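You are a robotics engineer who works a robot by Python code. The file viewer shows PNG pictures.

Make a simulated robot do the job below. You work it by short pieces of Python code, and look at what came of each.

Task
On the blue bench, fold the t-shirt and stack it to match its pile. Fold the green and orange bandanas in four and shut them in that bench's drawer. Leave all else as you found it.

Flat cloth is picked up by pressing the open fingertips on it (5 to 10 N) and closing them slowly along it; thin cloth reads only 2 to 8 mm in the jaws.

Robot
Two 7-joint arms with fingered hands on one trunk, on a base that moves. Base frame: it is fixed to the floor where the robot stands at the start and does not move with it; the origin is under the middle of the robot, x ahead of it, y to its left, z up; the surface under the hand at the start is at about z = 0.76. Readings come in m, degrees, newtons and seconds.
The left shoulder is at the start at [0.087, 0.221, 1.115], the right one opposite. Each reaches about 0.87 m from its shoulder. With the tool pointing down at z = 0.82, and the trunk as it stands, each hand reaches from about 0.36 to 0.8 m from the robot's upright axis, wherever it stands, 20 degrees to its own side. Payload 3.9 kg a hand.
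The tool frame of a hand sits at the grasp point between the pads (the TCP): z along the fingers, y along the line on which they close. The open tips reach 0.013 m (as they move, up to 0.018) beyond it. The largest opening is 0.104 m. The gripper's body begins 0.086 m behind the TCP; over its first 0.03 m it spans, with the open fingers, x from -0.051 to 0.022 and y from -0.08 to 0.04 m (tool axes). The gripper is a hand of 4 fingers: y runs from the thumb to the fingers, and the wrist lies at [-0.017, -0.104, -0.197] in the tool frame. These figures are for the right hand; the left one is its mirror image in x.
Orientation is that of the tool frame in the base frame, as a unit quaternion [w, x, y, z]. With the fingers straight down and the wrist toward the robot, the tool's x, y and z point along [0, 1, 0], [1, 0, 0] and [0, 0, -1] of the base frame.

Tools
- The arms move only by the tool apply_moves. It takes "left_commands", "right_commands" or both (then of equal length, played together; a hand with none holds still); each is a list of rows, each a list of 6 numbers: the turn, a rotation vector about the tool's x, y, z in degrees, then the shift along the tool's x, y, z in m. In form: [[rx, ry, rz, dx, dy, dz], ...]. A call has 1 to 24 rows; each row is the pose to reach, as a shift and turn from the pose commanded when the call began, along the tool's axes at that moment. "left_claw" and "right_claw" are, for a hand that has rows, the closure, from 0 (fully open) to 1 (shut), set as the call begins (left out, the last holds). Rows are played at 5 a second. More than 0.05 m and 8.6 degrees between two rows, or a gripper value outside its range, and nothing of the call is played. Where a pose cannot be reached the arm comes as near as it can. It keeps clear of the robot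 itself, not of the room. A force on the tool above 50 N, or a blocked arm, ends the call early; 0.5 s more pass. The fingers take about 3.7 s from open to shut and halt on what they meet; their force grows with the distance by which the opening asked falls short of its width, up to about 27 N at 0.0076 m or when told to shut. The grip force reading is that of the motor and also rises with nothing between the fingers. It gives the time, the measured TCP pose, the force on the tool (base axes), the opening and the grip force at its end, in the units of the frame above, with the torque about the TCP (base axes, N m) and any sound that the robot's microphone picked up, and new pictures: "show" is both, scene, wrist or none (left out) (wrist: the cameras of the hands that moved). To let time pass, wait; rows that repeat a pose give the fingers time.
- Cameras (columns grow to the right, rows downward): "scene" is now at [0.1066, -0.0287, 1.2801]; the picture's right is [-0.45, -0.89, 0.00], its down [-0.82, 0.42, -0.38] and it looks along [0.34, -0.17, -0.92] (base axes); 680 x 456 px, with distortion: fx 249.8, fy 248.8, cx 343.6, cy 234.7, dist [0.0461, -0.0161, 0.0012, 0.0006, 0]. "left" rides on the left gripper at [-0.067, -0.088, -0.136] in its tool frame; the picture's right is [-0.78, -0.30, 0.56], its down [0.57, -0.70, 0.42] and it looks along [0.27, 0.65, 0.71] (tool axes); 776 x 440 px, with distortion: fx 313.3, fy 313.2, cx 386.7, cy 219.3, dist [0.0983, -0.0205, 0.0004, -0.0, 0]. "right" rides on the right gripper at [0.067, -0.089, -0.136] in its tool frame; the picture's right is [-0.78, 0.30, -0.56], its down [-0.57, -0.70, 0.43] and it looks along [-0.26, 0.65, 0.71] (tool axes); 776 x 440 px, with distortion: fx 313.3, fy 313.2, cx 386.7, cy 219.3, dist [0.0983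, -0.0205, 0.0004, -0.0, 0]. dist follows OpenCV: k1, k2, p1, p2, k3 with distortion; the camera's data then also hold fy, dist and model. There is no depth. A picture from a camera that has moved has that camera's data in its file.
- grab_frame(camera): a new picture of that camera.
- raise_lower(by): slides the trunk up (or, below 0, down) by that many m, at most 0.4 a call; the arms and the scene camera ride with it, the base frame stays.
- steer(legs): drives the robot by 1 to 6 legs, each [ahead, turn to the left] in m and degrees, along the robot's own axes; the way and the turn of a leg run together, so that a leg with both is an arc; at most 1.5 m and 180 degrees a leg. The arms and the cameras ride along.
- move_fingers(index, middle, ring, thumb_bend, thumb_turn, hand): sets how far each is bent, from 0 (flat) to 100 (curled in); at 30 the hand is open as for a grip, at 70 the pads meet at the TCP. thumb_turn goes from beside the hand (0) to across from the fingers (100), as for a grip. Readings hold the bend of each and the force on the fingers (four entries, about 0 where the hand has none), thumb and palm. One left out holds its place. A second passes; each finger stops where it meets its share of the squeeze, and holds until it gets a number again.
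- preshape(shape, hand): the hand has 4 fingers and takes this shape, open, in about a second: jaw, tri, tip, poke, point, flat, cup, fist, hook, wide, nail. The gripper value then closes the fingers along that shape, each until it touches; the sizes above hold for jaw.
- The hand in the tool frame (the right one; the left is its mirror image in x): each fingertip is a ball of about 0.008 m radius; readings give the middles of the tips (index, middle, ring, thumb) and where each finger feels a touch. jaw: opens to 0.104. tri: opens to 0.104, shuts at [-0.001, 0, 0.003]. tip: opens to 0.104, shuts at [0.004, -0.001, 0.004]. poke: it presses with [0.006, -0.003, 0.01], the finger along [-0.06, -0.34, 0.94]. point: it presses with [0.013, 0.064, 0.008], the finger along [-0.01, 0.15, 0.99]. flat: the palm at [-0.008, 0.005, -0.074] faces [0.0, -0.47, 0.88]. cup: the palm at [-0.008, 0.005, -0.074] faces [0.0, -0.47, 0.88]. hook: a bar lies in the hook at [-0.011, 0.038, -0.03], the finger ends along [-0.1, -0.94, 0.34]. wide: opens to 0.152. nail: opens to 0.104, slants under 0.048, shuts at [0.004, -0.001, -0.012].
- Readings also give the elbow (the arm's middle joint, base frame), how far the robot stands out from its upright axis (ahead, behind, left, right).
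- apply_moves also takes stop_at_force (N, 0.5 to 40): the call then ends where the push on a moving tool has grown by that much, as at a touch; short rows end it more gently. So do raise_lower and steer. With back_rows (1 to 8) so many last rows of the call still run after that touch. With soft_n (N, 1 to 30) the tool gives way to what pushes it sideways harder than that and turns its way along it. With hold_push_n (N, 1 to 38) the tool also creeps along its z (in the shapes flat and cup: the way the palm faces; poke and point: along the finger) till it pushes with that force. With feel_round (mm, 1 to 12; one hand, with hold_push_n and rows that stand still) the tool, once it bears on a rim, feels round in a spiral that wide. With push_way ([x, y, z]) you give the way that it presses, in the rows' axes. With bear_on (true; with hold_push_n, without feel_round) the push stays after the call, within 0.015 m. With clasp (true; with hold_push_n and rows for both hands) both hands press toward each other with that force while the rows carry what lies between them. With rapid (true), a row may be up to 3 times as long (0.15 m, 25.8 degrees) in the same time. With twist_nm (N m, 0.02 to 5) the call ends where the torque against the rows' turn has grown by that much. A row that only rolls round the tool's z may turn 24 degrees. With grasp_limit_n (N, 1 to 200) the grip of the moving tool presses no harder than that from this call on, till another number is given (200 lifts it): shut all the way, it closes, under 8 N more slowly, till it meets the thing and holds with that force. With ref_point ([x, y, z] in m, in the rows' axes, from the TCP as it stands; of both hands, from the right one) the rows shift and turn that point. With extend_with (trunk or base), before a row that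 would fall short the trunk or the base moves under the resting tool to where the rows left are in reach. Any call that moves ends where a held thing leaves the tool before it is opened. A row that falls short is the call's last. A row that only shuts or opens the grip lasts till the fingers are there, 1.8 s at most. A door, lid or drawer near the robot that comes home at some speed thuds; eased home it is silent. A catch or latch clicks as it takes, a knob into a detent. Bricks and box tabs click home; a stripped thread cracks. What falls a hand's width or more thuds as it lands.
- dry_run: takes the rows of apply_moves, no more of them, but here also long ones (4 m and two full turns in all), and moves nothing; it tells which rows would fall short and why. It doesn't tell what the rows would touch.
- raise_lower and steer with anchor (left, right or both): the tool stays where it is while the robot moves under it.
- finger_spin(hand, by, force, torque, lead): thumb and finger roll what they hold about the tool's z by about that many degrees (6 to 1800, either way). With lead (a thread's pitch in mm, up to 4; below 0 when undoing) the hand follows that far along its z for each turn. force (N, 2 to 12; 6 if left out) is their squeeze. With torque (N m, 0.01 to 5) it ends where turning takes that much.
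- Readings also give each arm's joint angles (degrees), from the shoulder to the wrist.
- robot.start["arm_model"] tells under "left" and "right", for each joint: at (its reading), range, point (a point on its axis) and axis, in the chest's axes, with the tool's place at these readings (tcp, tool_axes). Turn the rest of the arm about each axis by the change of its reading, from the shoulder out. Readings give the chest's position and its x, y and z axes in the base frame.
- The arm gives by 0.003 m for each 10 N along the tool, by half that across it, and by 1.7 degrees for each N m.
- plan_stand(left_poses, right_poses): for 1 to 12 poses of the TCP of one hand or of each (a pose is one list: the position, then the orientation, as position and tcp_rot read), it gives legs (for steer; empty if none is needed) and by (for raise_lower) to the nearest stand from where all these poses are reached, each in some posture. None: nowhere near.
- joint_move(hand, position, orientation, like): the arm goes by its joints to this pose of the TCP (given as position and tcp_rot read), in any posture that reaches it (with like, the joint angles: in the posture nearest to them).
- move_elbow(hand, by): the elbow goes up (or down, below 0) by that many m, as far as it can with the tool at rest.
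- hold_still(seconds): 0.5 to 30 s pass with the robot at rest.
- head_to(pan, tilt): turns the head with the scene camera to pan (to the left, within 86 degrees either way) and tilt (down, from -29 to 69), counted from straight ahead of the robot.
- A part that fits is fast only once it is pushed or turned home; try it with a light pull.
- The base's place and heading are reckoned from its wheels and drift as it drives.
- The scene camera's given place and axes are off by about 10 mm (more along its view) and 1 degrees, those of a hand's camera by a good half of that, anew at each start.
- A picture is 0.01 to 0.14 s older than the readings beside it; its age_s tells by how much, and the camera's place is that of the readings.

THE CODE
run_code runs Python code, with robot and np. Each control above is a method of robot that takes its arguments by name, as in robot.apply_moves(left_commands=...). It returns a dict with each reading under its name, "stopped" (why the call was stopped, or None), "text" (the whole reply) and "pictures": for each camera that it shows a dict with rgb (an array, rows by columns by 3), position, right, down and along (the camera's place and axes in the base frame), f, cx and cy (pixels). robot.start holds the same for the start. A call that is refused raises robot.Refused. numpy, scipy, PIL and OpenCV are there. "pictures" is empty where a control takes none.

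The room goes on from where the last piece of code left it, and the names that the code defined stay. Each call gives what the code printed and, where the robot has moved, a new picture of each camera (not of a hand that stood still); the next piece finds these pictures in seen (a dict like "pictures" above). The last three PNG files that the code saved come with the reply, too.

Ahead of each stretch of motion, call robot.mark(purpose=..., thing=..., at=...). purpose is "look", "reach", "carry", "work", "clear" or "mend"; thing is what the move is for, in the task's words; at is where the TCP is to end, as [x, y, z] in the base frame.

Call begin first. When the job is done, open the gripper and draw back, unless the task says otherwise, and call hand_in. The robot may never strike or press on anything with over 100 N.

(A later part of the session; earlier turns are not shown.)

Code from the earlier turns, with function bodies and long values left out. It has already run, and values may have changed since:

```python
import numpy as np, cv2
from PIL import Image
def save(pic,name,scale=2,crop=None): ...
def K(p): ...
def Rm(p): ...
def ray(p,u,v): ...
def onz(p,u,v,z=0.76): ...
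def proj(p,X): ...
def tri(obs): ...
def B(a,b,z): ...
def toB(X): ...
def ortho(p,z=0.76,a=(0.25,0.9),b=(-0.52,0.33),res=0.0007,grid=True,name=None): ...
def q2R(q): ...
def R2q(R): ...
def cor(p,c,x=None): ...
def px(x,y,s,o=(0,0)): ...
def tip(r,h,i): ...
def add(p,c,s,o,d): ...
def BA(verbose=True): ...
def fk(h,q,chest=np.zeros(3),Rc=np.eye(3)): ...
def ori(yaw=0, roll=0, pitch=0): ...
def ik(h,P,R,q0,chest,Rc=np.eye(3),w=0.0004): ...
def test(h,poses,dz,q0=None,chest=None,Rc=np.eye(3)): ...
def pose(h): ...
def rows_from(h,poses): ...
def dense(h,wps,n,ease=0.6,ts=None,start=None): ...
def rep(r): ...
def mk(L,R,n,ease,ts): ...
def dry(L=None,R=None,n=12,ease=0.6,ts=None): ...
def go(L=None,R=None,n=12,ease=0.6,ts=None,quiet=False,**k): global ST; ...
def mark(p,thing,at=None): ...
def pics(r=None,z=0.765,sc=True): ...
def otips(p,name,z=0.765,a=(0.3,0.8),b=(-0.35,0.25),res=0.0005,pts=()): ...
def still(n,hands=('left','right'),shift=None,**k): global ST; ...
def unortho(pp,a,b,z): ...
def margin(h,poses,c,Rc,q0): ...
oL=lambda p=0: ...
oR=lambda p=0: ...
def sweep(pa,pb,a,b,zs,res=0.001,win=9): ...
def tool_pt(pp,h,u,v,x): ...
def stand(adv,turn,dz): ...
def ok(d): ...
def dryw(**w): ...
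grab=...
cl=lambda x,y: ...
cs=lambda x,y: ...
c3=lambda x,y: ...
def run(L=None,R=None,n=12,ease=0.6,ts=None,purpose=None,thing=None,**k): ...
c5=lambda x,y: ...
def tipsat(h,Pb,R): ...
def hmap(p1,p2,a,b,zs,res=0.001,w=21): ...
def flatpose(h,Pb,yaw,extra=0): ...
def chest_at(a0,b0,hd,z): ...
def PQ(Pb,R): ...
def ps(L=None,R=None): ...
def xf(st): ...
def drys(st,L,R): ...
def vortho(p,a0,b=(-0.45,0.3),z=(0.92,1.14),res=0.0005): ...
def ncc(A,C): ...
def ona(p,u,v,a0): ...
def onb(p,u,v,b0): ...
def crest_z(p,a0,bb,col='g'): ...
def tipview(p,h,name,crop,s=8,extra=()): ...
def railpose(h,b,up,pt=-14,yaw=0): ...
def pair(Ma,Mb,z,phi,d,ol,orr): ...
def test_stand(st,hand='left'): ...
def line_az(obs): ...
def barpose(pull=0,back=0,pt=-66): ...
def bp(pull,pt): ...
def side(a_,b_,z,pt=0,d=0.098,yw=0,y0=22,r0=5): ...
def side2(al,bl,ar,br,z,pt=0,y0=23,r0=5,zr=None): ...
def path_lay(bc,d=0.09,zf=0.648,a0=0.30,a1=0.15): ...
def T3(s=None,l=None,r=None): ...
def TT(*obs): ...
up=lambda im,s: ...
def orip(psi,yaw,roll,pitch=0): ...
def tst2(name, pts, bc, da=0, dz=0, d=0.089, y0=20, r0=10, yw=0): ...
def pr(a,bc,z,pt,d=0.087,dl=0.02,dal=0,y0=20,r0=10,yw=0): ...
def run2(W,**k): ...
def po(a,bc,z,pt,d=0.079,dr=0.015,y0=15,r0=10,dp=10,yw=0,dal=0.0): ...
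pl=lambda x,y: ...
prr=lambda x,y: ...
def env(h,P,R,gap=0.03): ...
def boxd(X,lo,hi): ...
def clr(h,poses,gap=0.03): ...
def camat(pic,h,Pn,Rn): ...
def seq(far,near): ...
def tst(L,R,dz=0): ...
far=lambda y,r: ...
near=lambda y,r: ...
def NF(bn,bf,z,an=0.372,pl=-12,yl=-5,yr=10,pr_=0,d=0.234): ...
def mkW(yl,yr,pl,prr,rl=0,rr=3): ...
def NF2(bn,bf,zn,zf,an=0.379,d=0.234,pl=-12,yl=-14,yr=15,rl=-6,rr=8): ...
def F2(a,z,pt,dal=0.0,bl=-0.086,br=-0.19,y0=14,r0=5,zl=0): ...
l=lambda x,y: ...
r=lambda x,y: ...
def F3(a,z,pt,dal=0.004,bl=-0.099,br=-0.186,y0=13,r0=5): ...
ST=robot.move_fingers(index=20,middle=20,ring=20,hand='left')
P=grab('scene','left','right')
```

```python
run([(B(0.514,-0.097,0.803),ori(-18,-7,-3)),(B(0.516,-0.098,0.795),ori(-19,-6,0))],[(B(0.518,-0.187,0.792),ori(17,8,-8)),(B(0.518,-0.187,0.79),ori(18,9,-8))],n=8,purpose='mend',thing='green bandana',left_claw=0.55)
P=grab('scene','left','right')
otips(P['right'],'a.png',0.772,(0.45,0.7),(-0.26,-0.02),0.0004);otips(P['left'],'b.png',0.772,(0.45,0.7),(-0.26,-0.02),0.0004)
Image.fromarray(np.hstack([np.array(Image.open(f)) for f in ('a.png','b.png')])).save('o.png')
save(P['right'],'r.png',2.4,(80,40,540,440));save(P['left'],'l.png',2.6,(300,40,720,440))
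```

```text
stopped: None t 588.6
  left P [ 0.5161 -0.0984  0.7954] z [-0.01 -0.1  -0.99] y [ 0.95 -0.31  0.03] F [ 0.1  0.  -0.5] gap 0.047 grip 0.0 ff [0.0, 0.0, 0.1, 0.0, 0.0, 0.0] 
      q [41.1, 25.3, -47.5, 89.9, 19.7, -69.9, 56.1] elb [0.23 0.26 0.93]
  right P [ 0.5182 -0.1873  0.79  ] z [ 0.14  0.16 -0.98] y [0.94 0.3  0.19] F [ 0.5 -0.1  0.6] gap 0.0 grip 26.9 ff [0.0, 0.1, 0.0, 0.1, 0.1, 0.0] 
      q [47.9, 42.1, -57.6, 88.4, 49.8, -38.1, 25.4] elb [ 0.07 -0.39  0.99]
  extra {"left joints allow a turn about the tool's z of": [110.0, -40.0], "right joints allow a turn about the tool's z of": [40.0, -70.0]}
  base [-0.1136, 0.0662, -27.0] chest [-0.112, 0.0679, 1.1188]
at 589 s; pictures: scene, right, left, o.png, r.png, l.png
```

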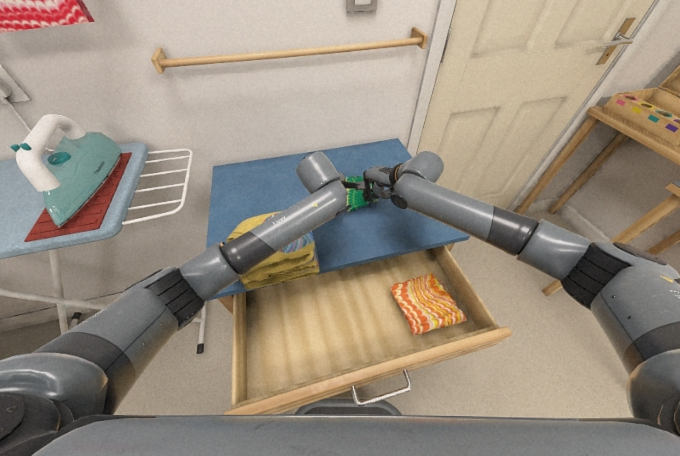

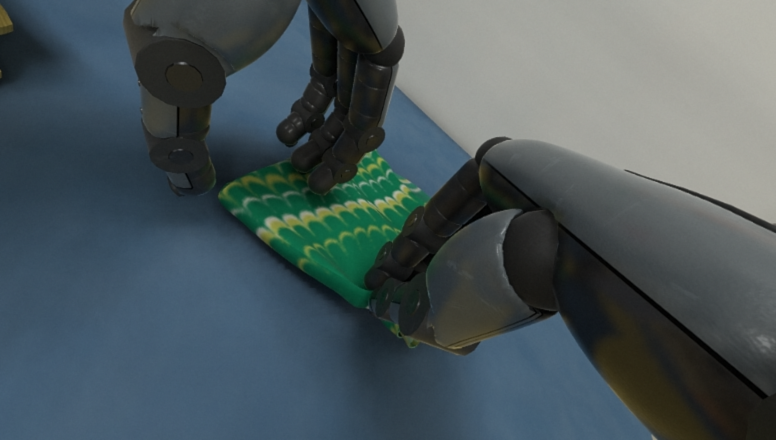

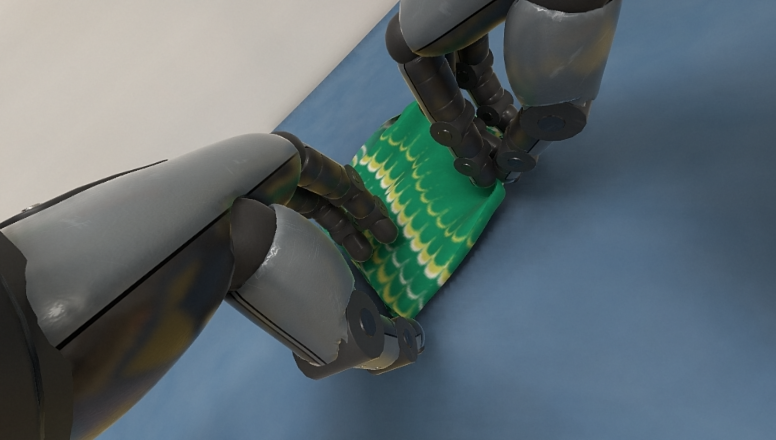

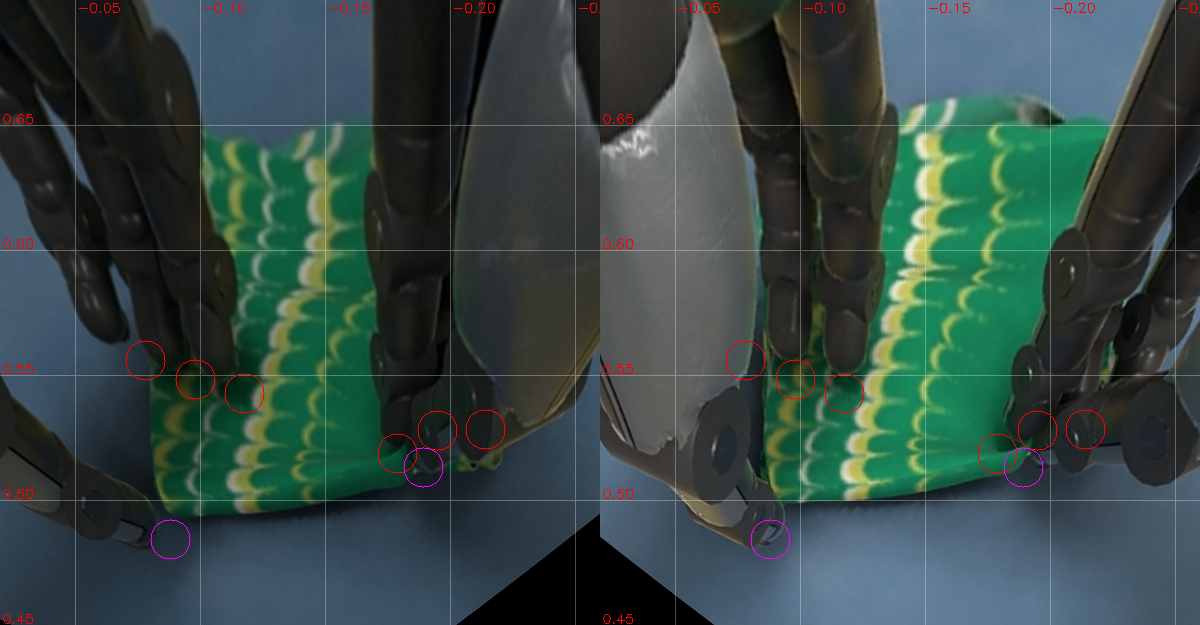

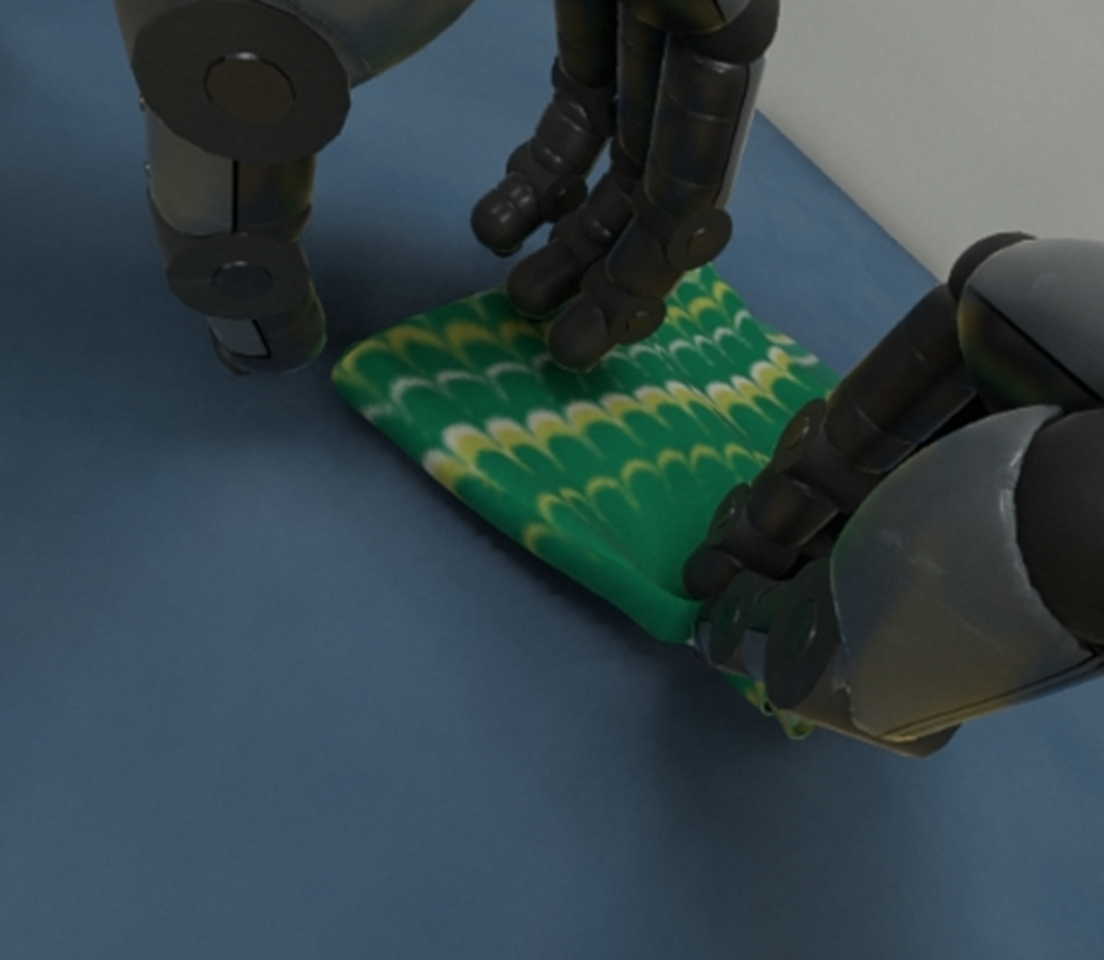

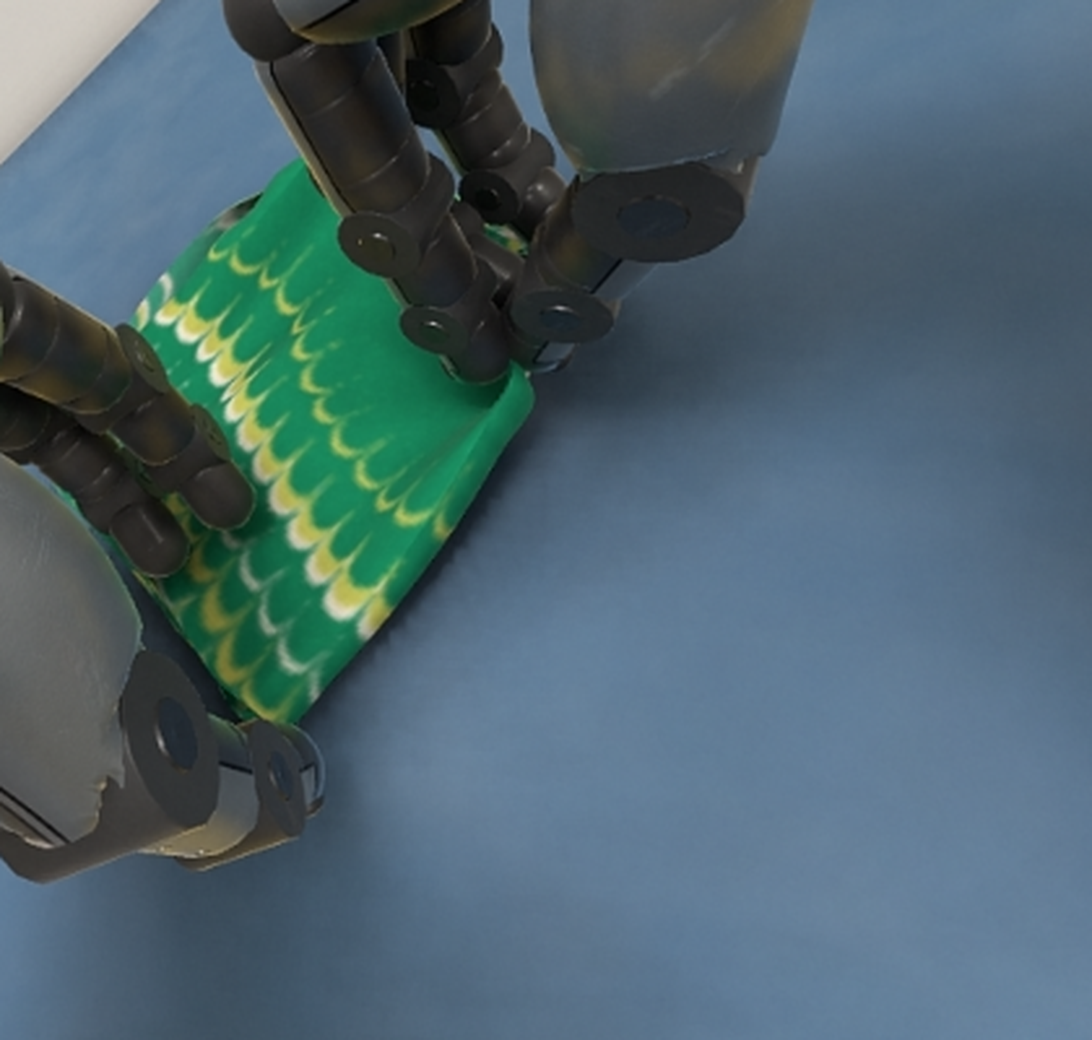

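```python
run([(B(0.511,-0.106,0.781),ori(-18,-5,-3))],None,n=5,purpose='mend',thing='green bandana',left_claw=0.6)
still(4,hands=('left',),shift={'left':B(0,0,-0.003)},_m=2,hold_push_n=6)
still(8,hands=('left',),hold_push_n=6,left_claw=1.0)
Pc=grab('right')
run([(B(0.503,-0.105,0.794),ori(-18,-7,-10))],[(B(0.506,-0.187,0.792),ori(18,8,-10))],n=5,purpose='carry',thing='green bandana')
P=grab('scene','left','right');save(Pc['right'],'r0.png',2.4,(80,40,540,440));save(P['right'],'r.png',2.4,(80,40,540,440));save(P['left'],'l.png',2.6,(300,40,720,440))
```

```text
stopped: None t 589.9
  left P [ 0.5108 -0.1062  0.7813] z [ 0.05 -0.09 -1.  ] y [ 0.95 -0.31  0.08] F [-0.1  0.3  0. ] gap 0.0417 grip 0.0 ff [0.1, 0.0, 0.0, 0.0, 0.0, 0.0] 
      q [39.8, 24.1, -50.2, 89.3, 13.6, -68.0, 58.7] elb [0.23 0.26 0.93]
  right P [ 0.5184 -0.1875  0.7901] z [ 0.14  0.16 -0.98] y [0.94 0.3  0.19] F [ 0.6 -0.2  0.4] gap 0.0 grip 26.8 ff [0.0, 0.1, 0.1, 0.0, 0.1, 0.0] 
      q [47.9, 42.1, -57.6, 88.4, 49.8, -38.1, 25.4] elb [ 0.07 -0.39  0.99]
  extra {"left joints allow a turn about the tool's z of": [110.0, -30.0]}
  base [-0.1136, 0.0662, -27.0] chest [-0.1119, 0.0679, 1.1188]
stopped: None t 591.0
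  left P [ 0.5109 -0.1064  0.7771] z [ 0.05 -0.09 -1.  ] y [ 0.95 -0.31  0.08] F [0.1 1.6 7.2] gap 0.042 grip 0.1 ff [0.1, 0.0, 0.0, 0.0, 7.0, 0.0] 
      q [39.6, 23.8, -50.4, 88.5, 13.4, -67.3, 58.6] elb [0.23 0.25 0.93]
  right P [ 0.5174 -0.1868  0.7908] z [ 0.15  0.15 -0.98] y [0.94 0.3  0.19] F [0.5 0.  0.3] gap 0.0 grip 26.9 ff [0.0, 0.0, 0.0, 0.1, 0.0, 0.0] 
      q [47.8, 42.1, -57.6, 88.5, 49.7, -38.2, 25.5] elb [ 0.07 -0.39  0.99]
  extra {'left_mean force': [0.05, 1.33, 7.18], 'left_touch': [None, None, None, [-0.0026, -0.0332, 0.0128]], 'right_mean force': [0.43, -0.11, 0.27], "left joints allow a turn about the tool's z of": [110.0, -30.0]}
  base [-0.1136, 0.0662, -27.0] chest [-0.1128, 0.0683, 1.1185]
stopped: None t 594.6
  left P [ 0.5115 -0.1078  0.7773] z [ 0.06 -0.09 -0.99] y [ 0.94 -0.32  0.09] F [ 0.6 -1.4  6.3] gap 0.0 grip 27.1 ff [0.0, 0.1, 0.1, 0.0, 0.0, 0.1] 
      q [39.6, 23.7, -50.5, 88.4, 12.8, -67.0, 58.8] elb [0.23 0.25 0.92]
  right P [ 0.5175 -0.187   0.7909] z [ 0.15  0.15 -0.98] y [0.94 0.3  0.19] F [0.2 1.  0.2] gap 0.0 grip 27.1 ff [0.0, 0.0, 0.0, 0.1, 0.1, 0.1] 
      q [47.8, 42.1, -57.6, 88.5, 49.7, -38.2, 25.5] elb [ 0.07 -0.39  0.99]
  extra {'left_mean force': [0.23, -1.51, 6.27], 'right_mean force': [0.56, 0.92, 0.14], "left joints allow a turn about the tool's z of": [110.0, -30.0]}
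  base [-0.1136, 0.0662, -27.0] chest [-0.1128, 0.0681, 1.1185]
stopped: None t 596.0
  left P [ 0.5027 -0.1042  0.7898] z [ 0.17 -0.12 -0.98] y [ 0.93 -0.3   0.2 ] F [ 0.5 -1.5 -0.4] gap 0.0 grip 27.0 ff [0.1, 0.1, 0.0, 0.0, 0.0, 0.1] 
      q [35.8, 25.5, -51.4, 94.0, 3.8, -65.7, 63.1] elb [0.21 0.27 0.91]
  right P [ 0.5059 -0.1869  0.7914] z [ 0.17  0.13 -0.98] y [0.93 0.31 0.2 ] F [0.4 1.9 0.3] gap 0.0 grip 27.5 ff [0.0, 0.0, 0.0, 0.1, 0.0, 0.0] 
      q [45.4, 43.7, -57.1, 92.4, 45.3, -38.1, 27.5] elb [ 0.06 -0.39  0.99]
  extra {"left joints allow a turn about the tool's z of": [140.0, -40.0], "right joints allow a turn about the tool's z of": [30.0, -80.0]}
  base [-0.1136, 0.0662, -27.0] chest [-0.1119, 0.0681, 1.1185]
at 596 s; pictures: scene, right, left, r0.png, r.png, l.png
```

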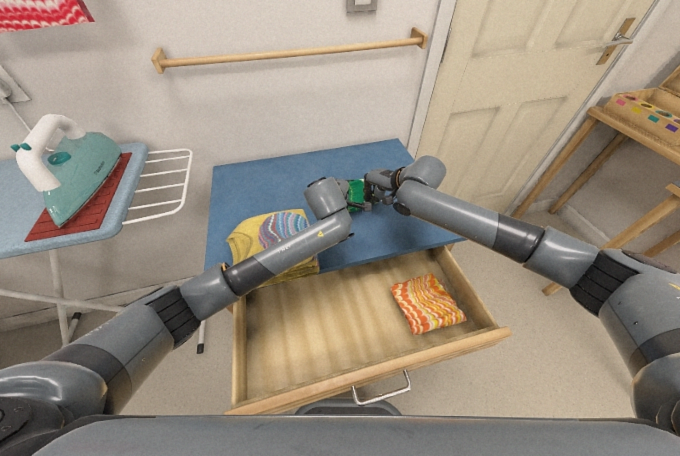

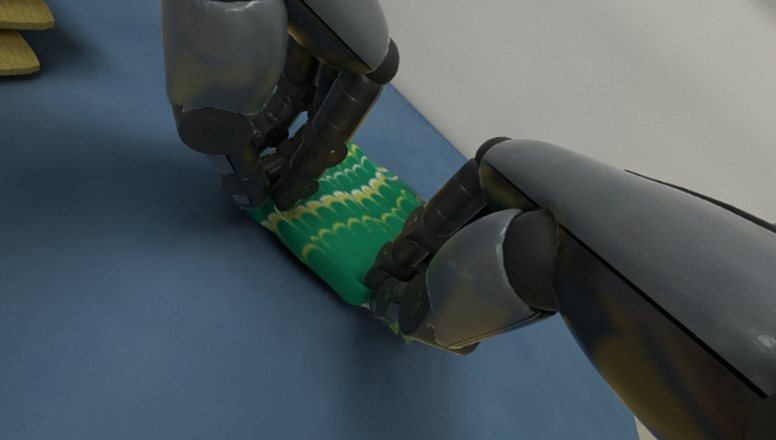

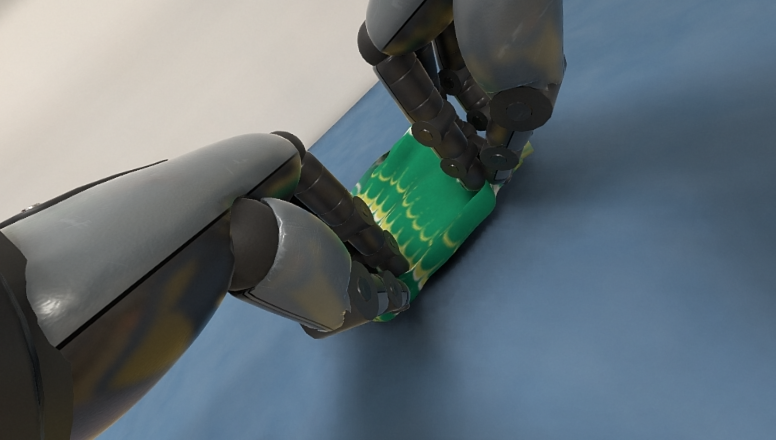

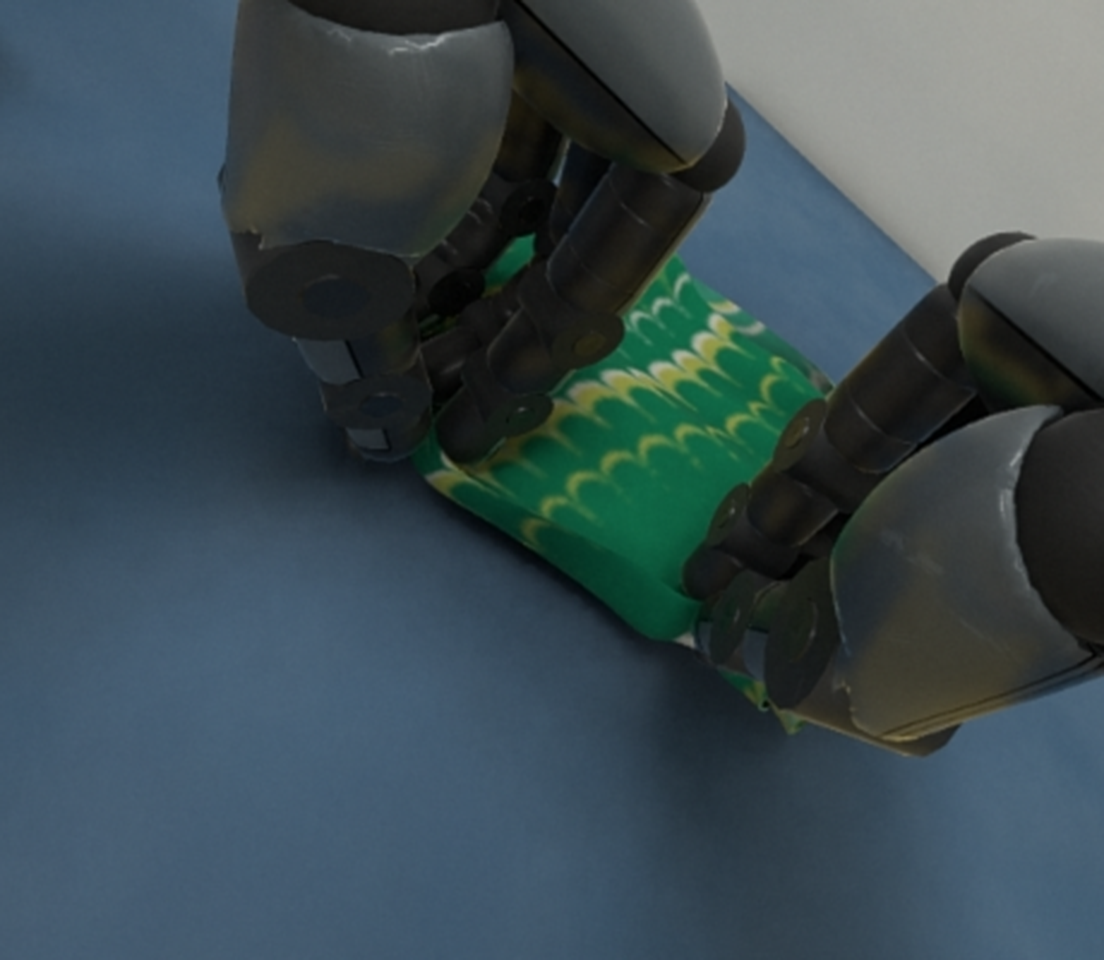

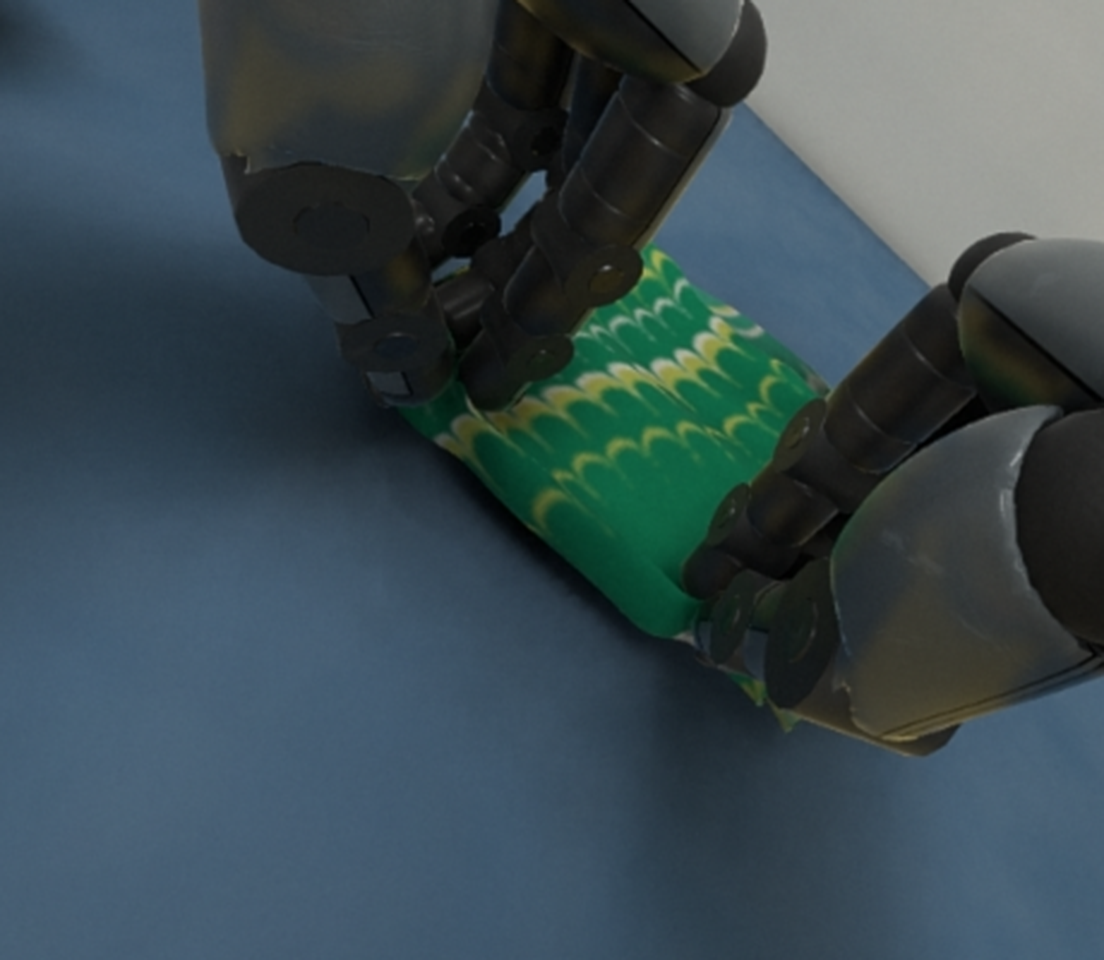

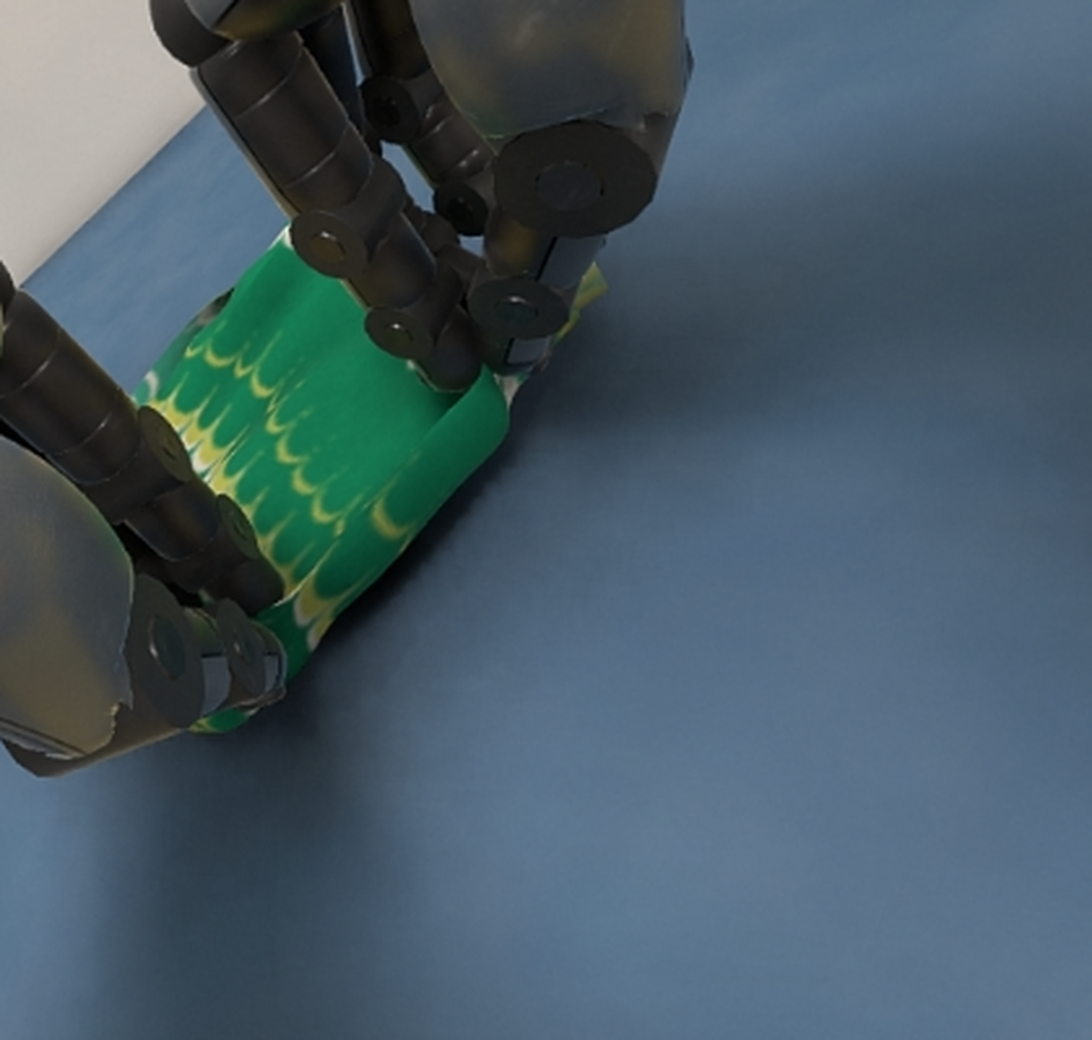

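```python
def T(a,bc,z,pt,yw=0,y0=18,r0=7.5): return po(a,bc,z,pt,d=0.079,dr=0.0,y0=y0,r0=r0,dp=0,yw=yw,dal=-0.002)
Wt1=[T(0.42,-0.135,0.789,-17,-3),T(0.325,-0.122,0.787,-18,-4),T(0.275,-0.112,0.772,-18,-3)]
Wt2=[T(0.25,-0.106,0.735,-18,-2),T(0.228,-0.102,0.695,-15,-1),T(0.208,-0.10,0.674,-11),T(0.18,-0.098,0.669,-7)]
A=Wt1+Wt2
dl=dense('left',[w[0] for w in A],24);dr_=dense('right',[w[1] for w in A],24)
print(clr('left',dl,0.0),clr('right',dr_,0.0));dryw(left=dl,right=dr_)
```

```text
{'edge': np.float64(0.008), 'front': np.float64(0.0), 'rwall': np.float64(0.241), 'pile': np.float64(0.008)} {'edge': np.float64(0.008), 'front': np.float64(0.0), 'rwall': np.float64(0.138), 'pile': np.float64(0.126)}
every row is in reach
at 596 s; pictures: scene
```

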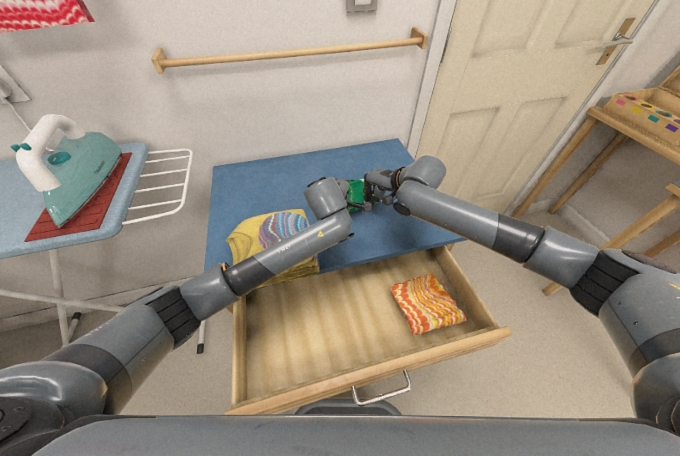

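```python
Wt1=[T(0.42,-0.141,0.789,-17,-2),T(0.325,-0.128,0.787,-18,-4),T(0.275,-0.117,0.772,-18,-4),T(0.252,-0.11,0.738,-18,-3)]
Wt2=[T(0.23,-0.104,0.698,-14,-2),T(0.21,-0.101,0.676,-9,-1),T(0.188,-0.099,0.67,-5)]
A=Wt1+Wt2
dl=dense('left',[w[0] for w in A],24);dr_=dense('right',[w[1] for w in A],24)
print(clr('left',dl,0.0),clr('right',dr_,0.0))
run2(Wt1,n=20,purpose='carry',thing='green bandana')
P=grab('scene','left','right');save(P['scene'],'s.png',6,(290,220,470,370));save(P['right'],'r.png',2.4,(80,40,540,440));save(P['left'],'l.png',2.6,(300,40,720,440))
```

```text
{'edge': np.float64(0.008), 'front': np.float64(0.006), 'rwall': np.float64(0.241), 'pile': np.float64(0.015)} {'edge': np.float64(0.009), 'front': np.float64(0.008), 'rwall': np.float64(0.139), 'pile': np.float64(0.131)}
stopped: None t 600.4
  left P [ 0.2518 -0.0702  0.7394] z [ 0.3  -0.15 -0.94] y [ 0.88 -0.35  0.33] F [0.4 1.  0.2] gap 0.0 grip 27.5 ff [0.1, 0.0, 0.1, 0.0, 0.0, 0.0] 
      q [7.5, 32.5, -73.4, 120.5, -38.6, -73.6, 79.6] elb [0.08 0.35 0.86]
  right P [ 0.2497 -0.1495  0.7383] z [ 0.31  0.11 -0.94] y [0.91 0.26 0.33] F [ 0.4 -0.2  0.1] gap 0.0 grip 27.3 ff [0.0, 0.0, 0.0, 0.0, 0.0, 0.0] 
      q [-9.6, 53.3, -47.5, 130.1, -13.6, -33.5, 49.3] elb [-0.19 -0.39  0.93]
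  extra {"left joints allow a turn about the tool's z of": [140.0, -40.0], "right joints allow a turn about the tool's z of": [30.0, -220.0]}
  base [-0.1136, 0.0662, -27.0] chest [-0.1119, 0.068, 1.119]
at 601 s; pictures: scene, right, left, s.png, r.png, l.png
```

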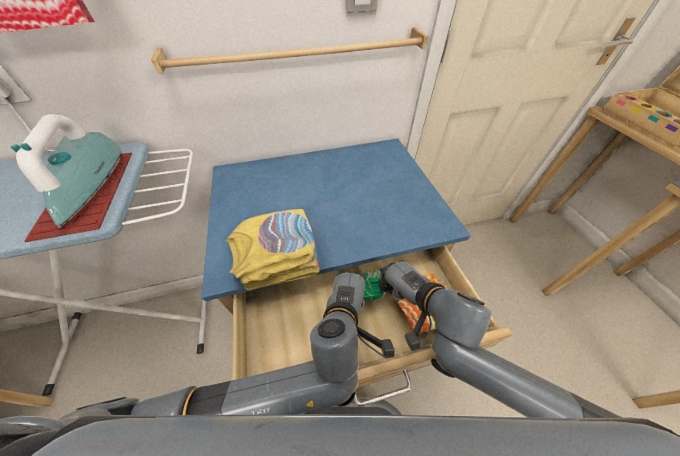

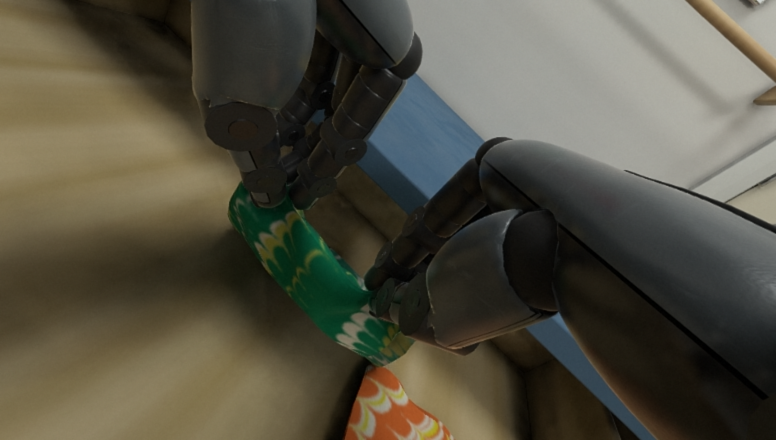

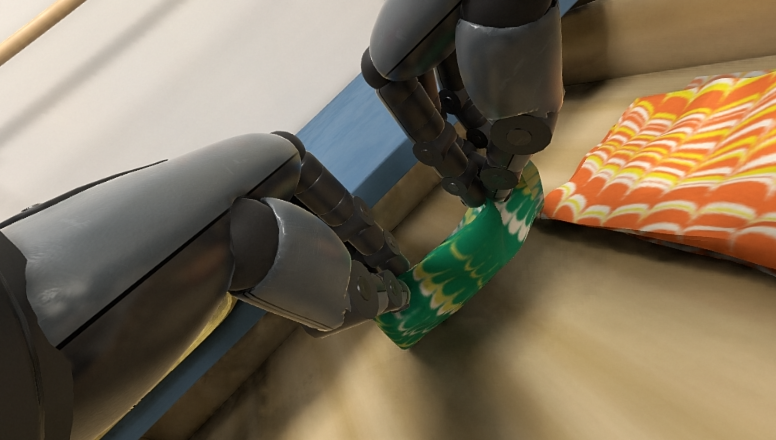

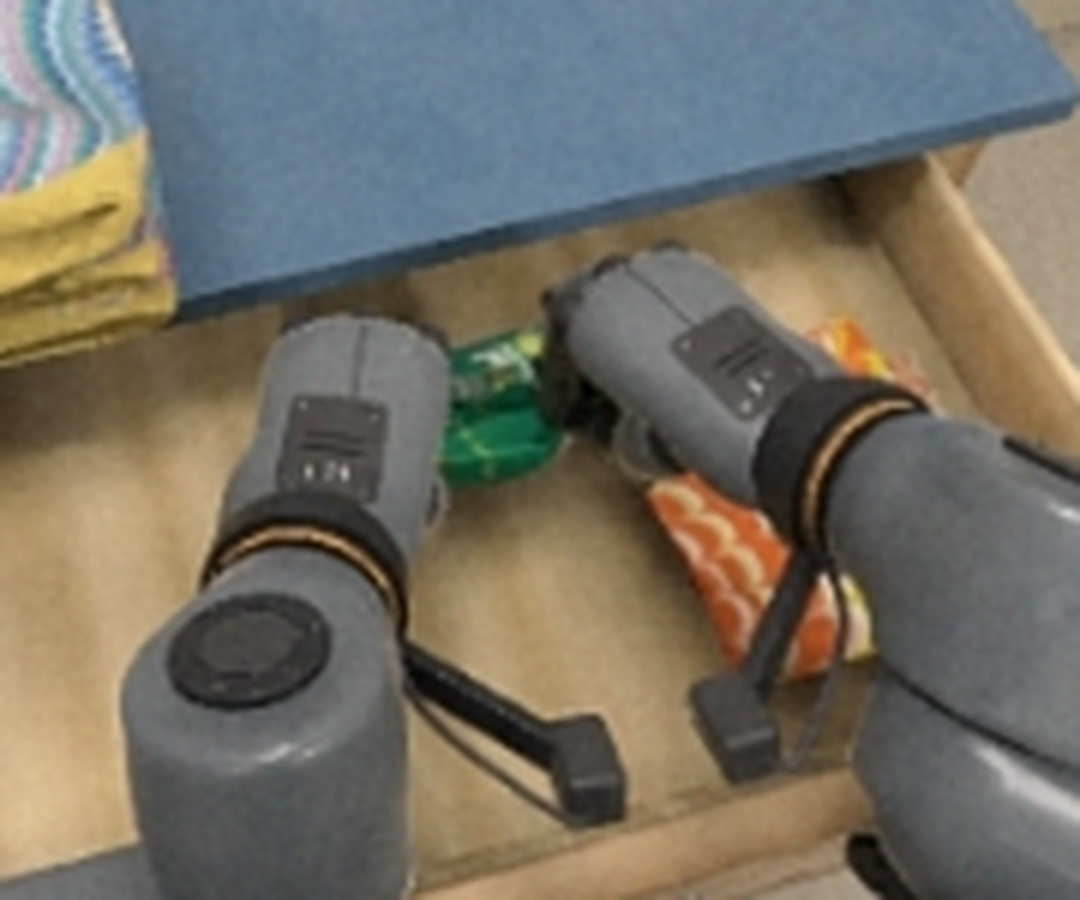

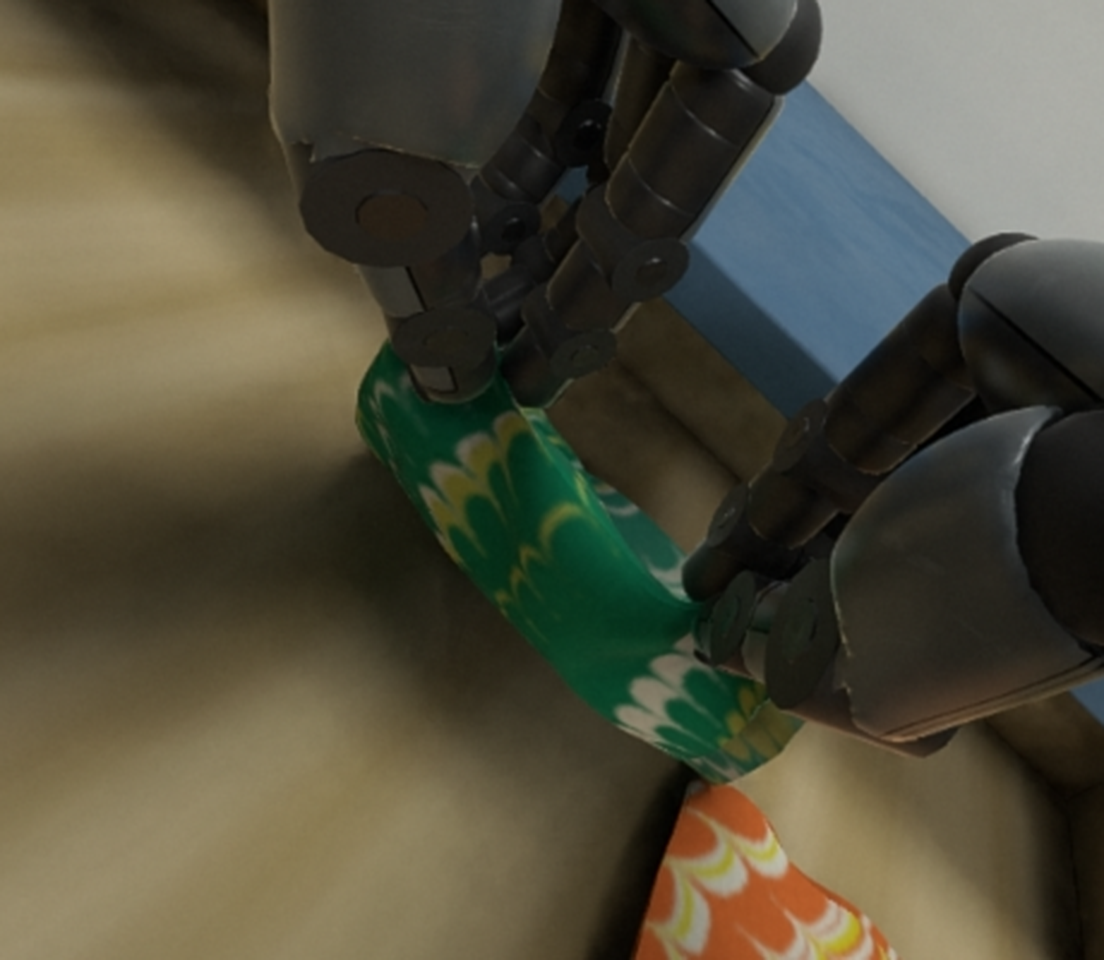

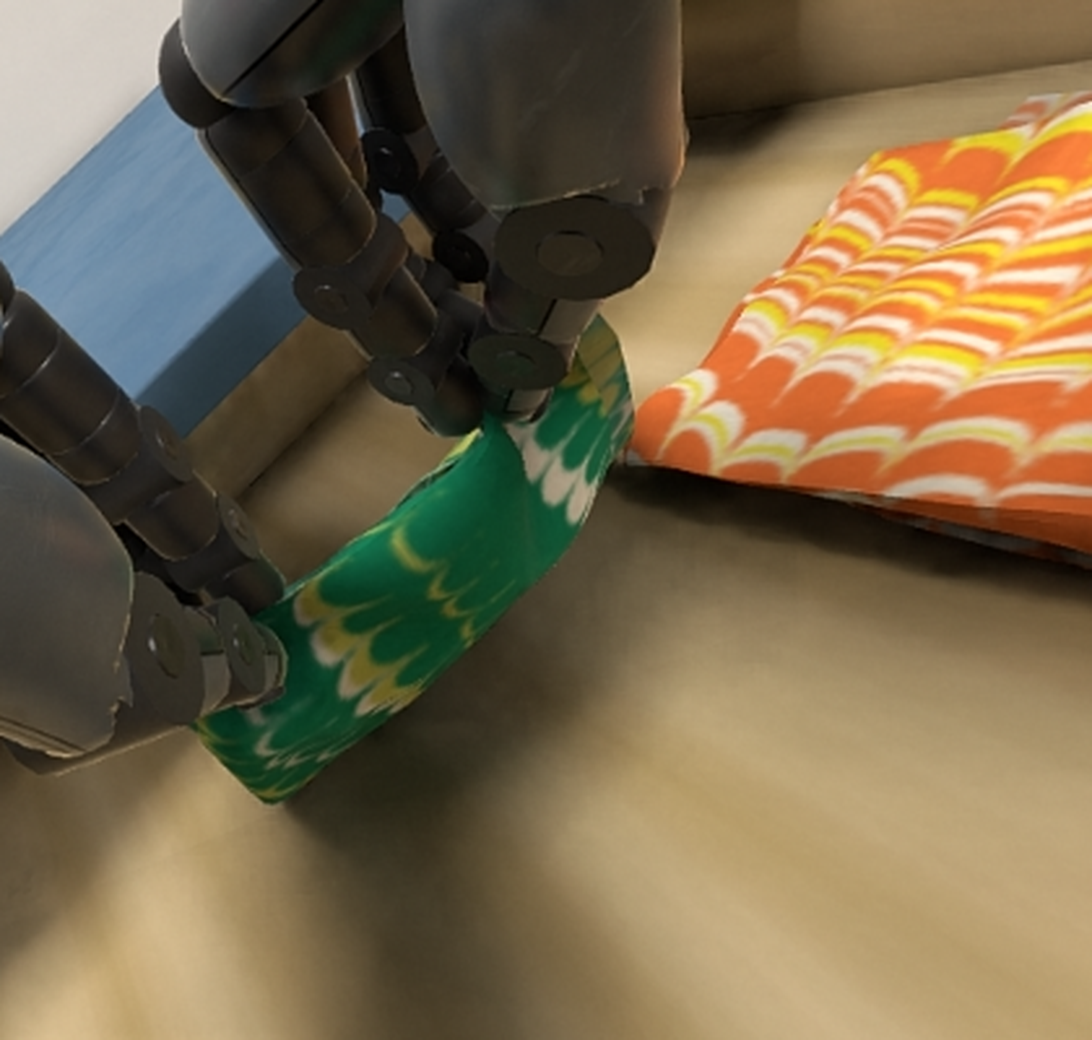

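```python
Wt2=[T(0.215,-0.10,0.722,-12,-2),T(0.193,-0.094,0.696,-6,-1),T(0.183,-0.092,0.678,-3)]
dl=dense('left',[w[0] for w in Wt2],12);dr_=dense('right',[w[1] for w in Wt2],12)
print(clr('left',dl,0.0),clr('right',dr_,0.0))
run2(Wt2,n=11,purpose='carry',thing='green bandana')
P=grab('scene','left','right');ortho(P['scene'],0.656,(0.05,0.4),(-0.3,0.1),0.0004,name='s.png');save(P['right'],'r.png',2.4,(80,40,540,440));save(P['left'],'l.png',2.6,(300,40,720,440))
```

```text
{'edge': np.float64(0.034), 'front': np.float64(0.01), 'rwall': np.float64(0.266), 'pile': np.float64(0.043)} {'edge': np.float64(0.04), 'front': np.float64(0.011), 'rwall': np.float64(0.148), 'pile': np.float64(0.132)}
stopped: None t 603.7
  left P [ 0.1816 -0.0513  0.6772] z [ 0.06 -0.12 -0.99] y [ 0.95 -0.31  0.09] F [ 0.2  0.4 -0.1] gap 0.0 grip 26.7 ff [0.0, 0.0, 0.1, 0.1, 0.1, 0.1] 
      q [0.6, 32.4, -76.2, 119.9, -32.9, -74.5, 83.4] elb [0.05 0.36 0.86]
  right P [ 0.1834 -0.1312  0.6783] z [ 0.06  0.13 -0.99] y [0.95 0.3  0.09] F [ 0.5 -0.2  0.2] gap 0.0 grip 27.5 ff [0.0, 0.1, 0.0, 0.1, 0.1, 0.0] 
      q [-8.1, 57.0, -55.4, 130.7, -2.9, -39.1, 46.1] elb [-0.19 -0.41  0.94]
  extra {"left joints allow a turn about the tool's z of": [200.0, -40.0], "right joints allow a turn about the tool's z of": [30.0, -50.0]}
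  base [-0.1136, 0.0662, -27.0] chest [-0.1119, 0.068, 1.1187]
at 604 s; pictures: scene, right, left, s.png, r.png, l.png
```

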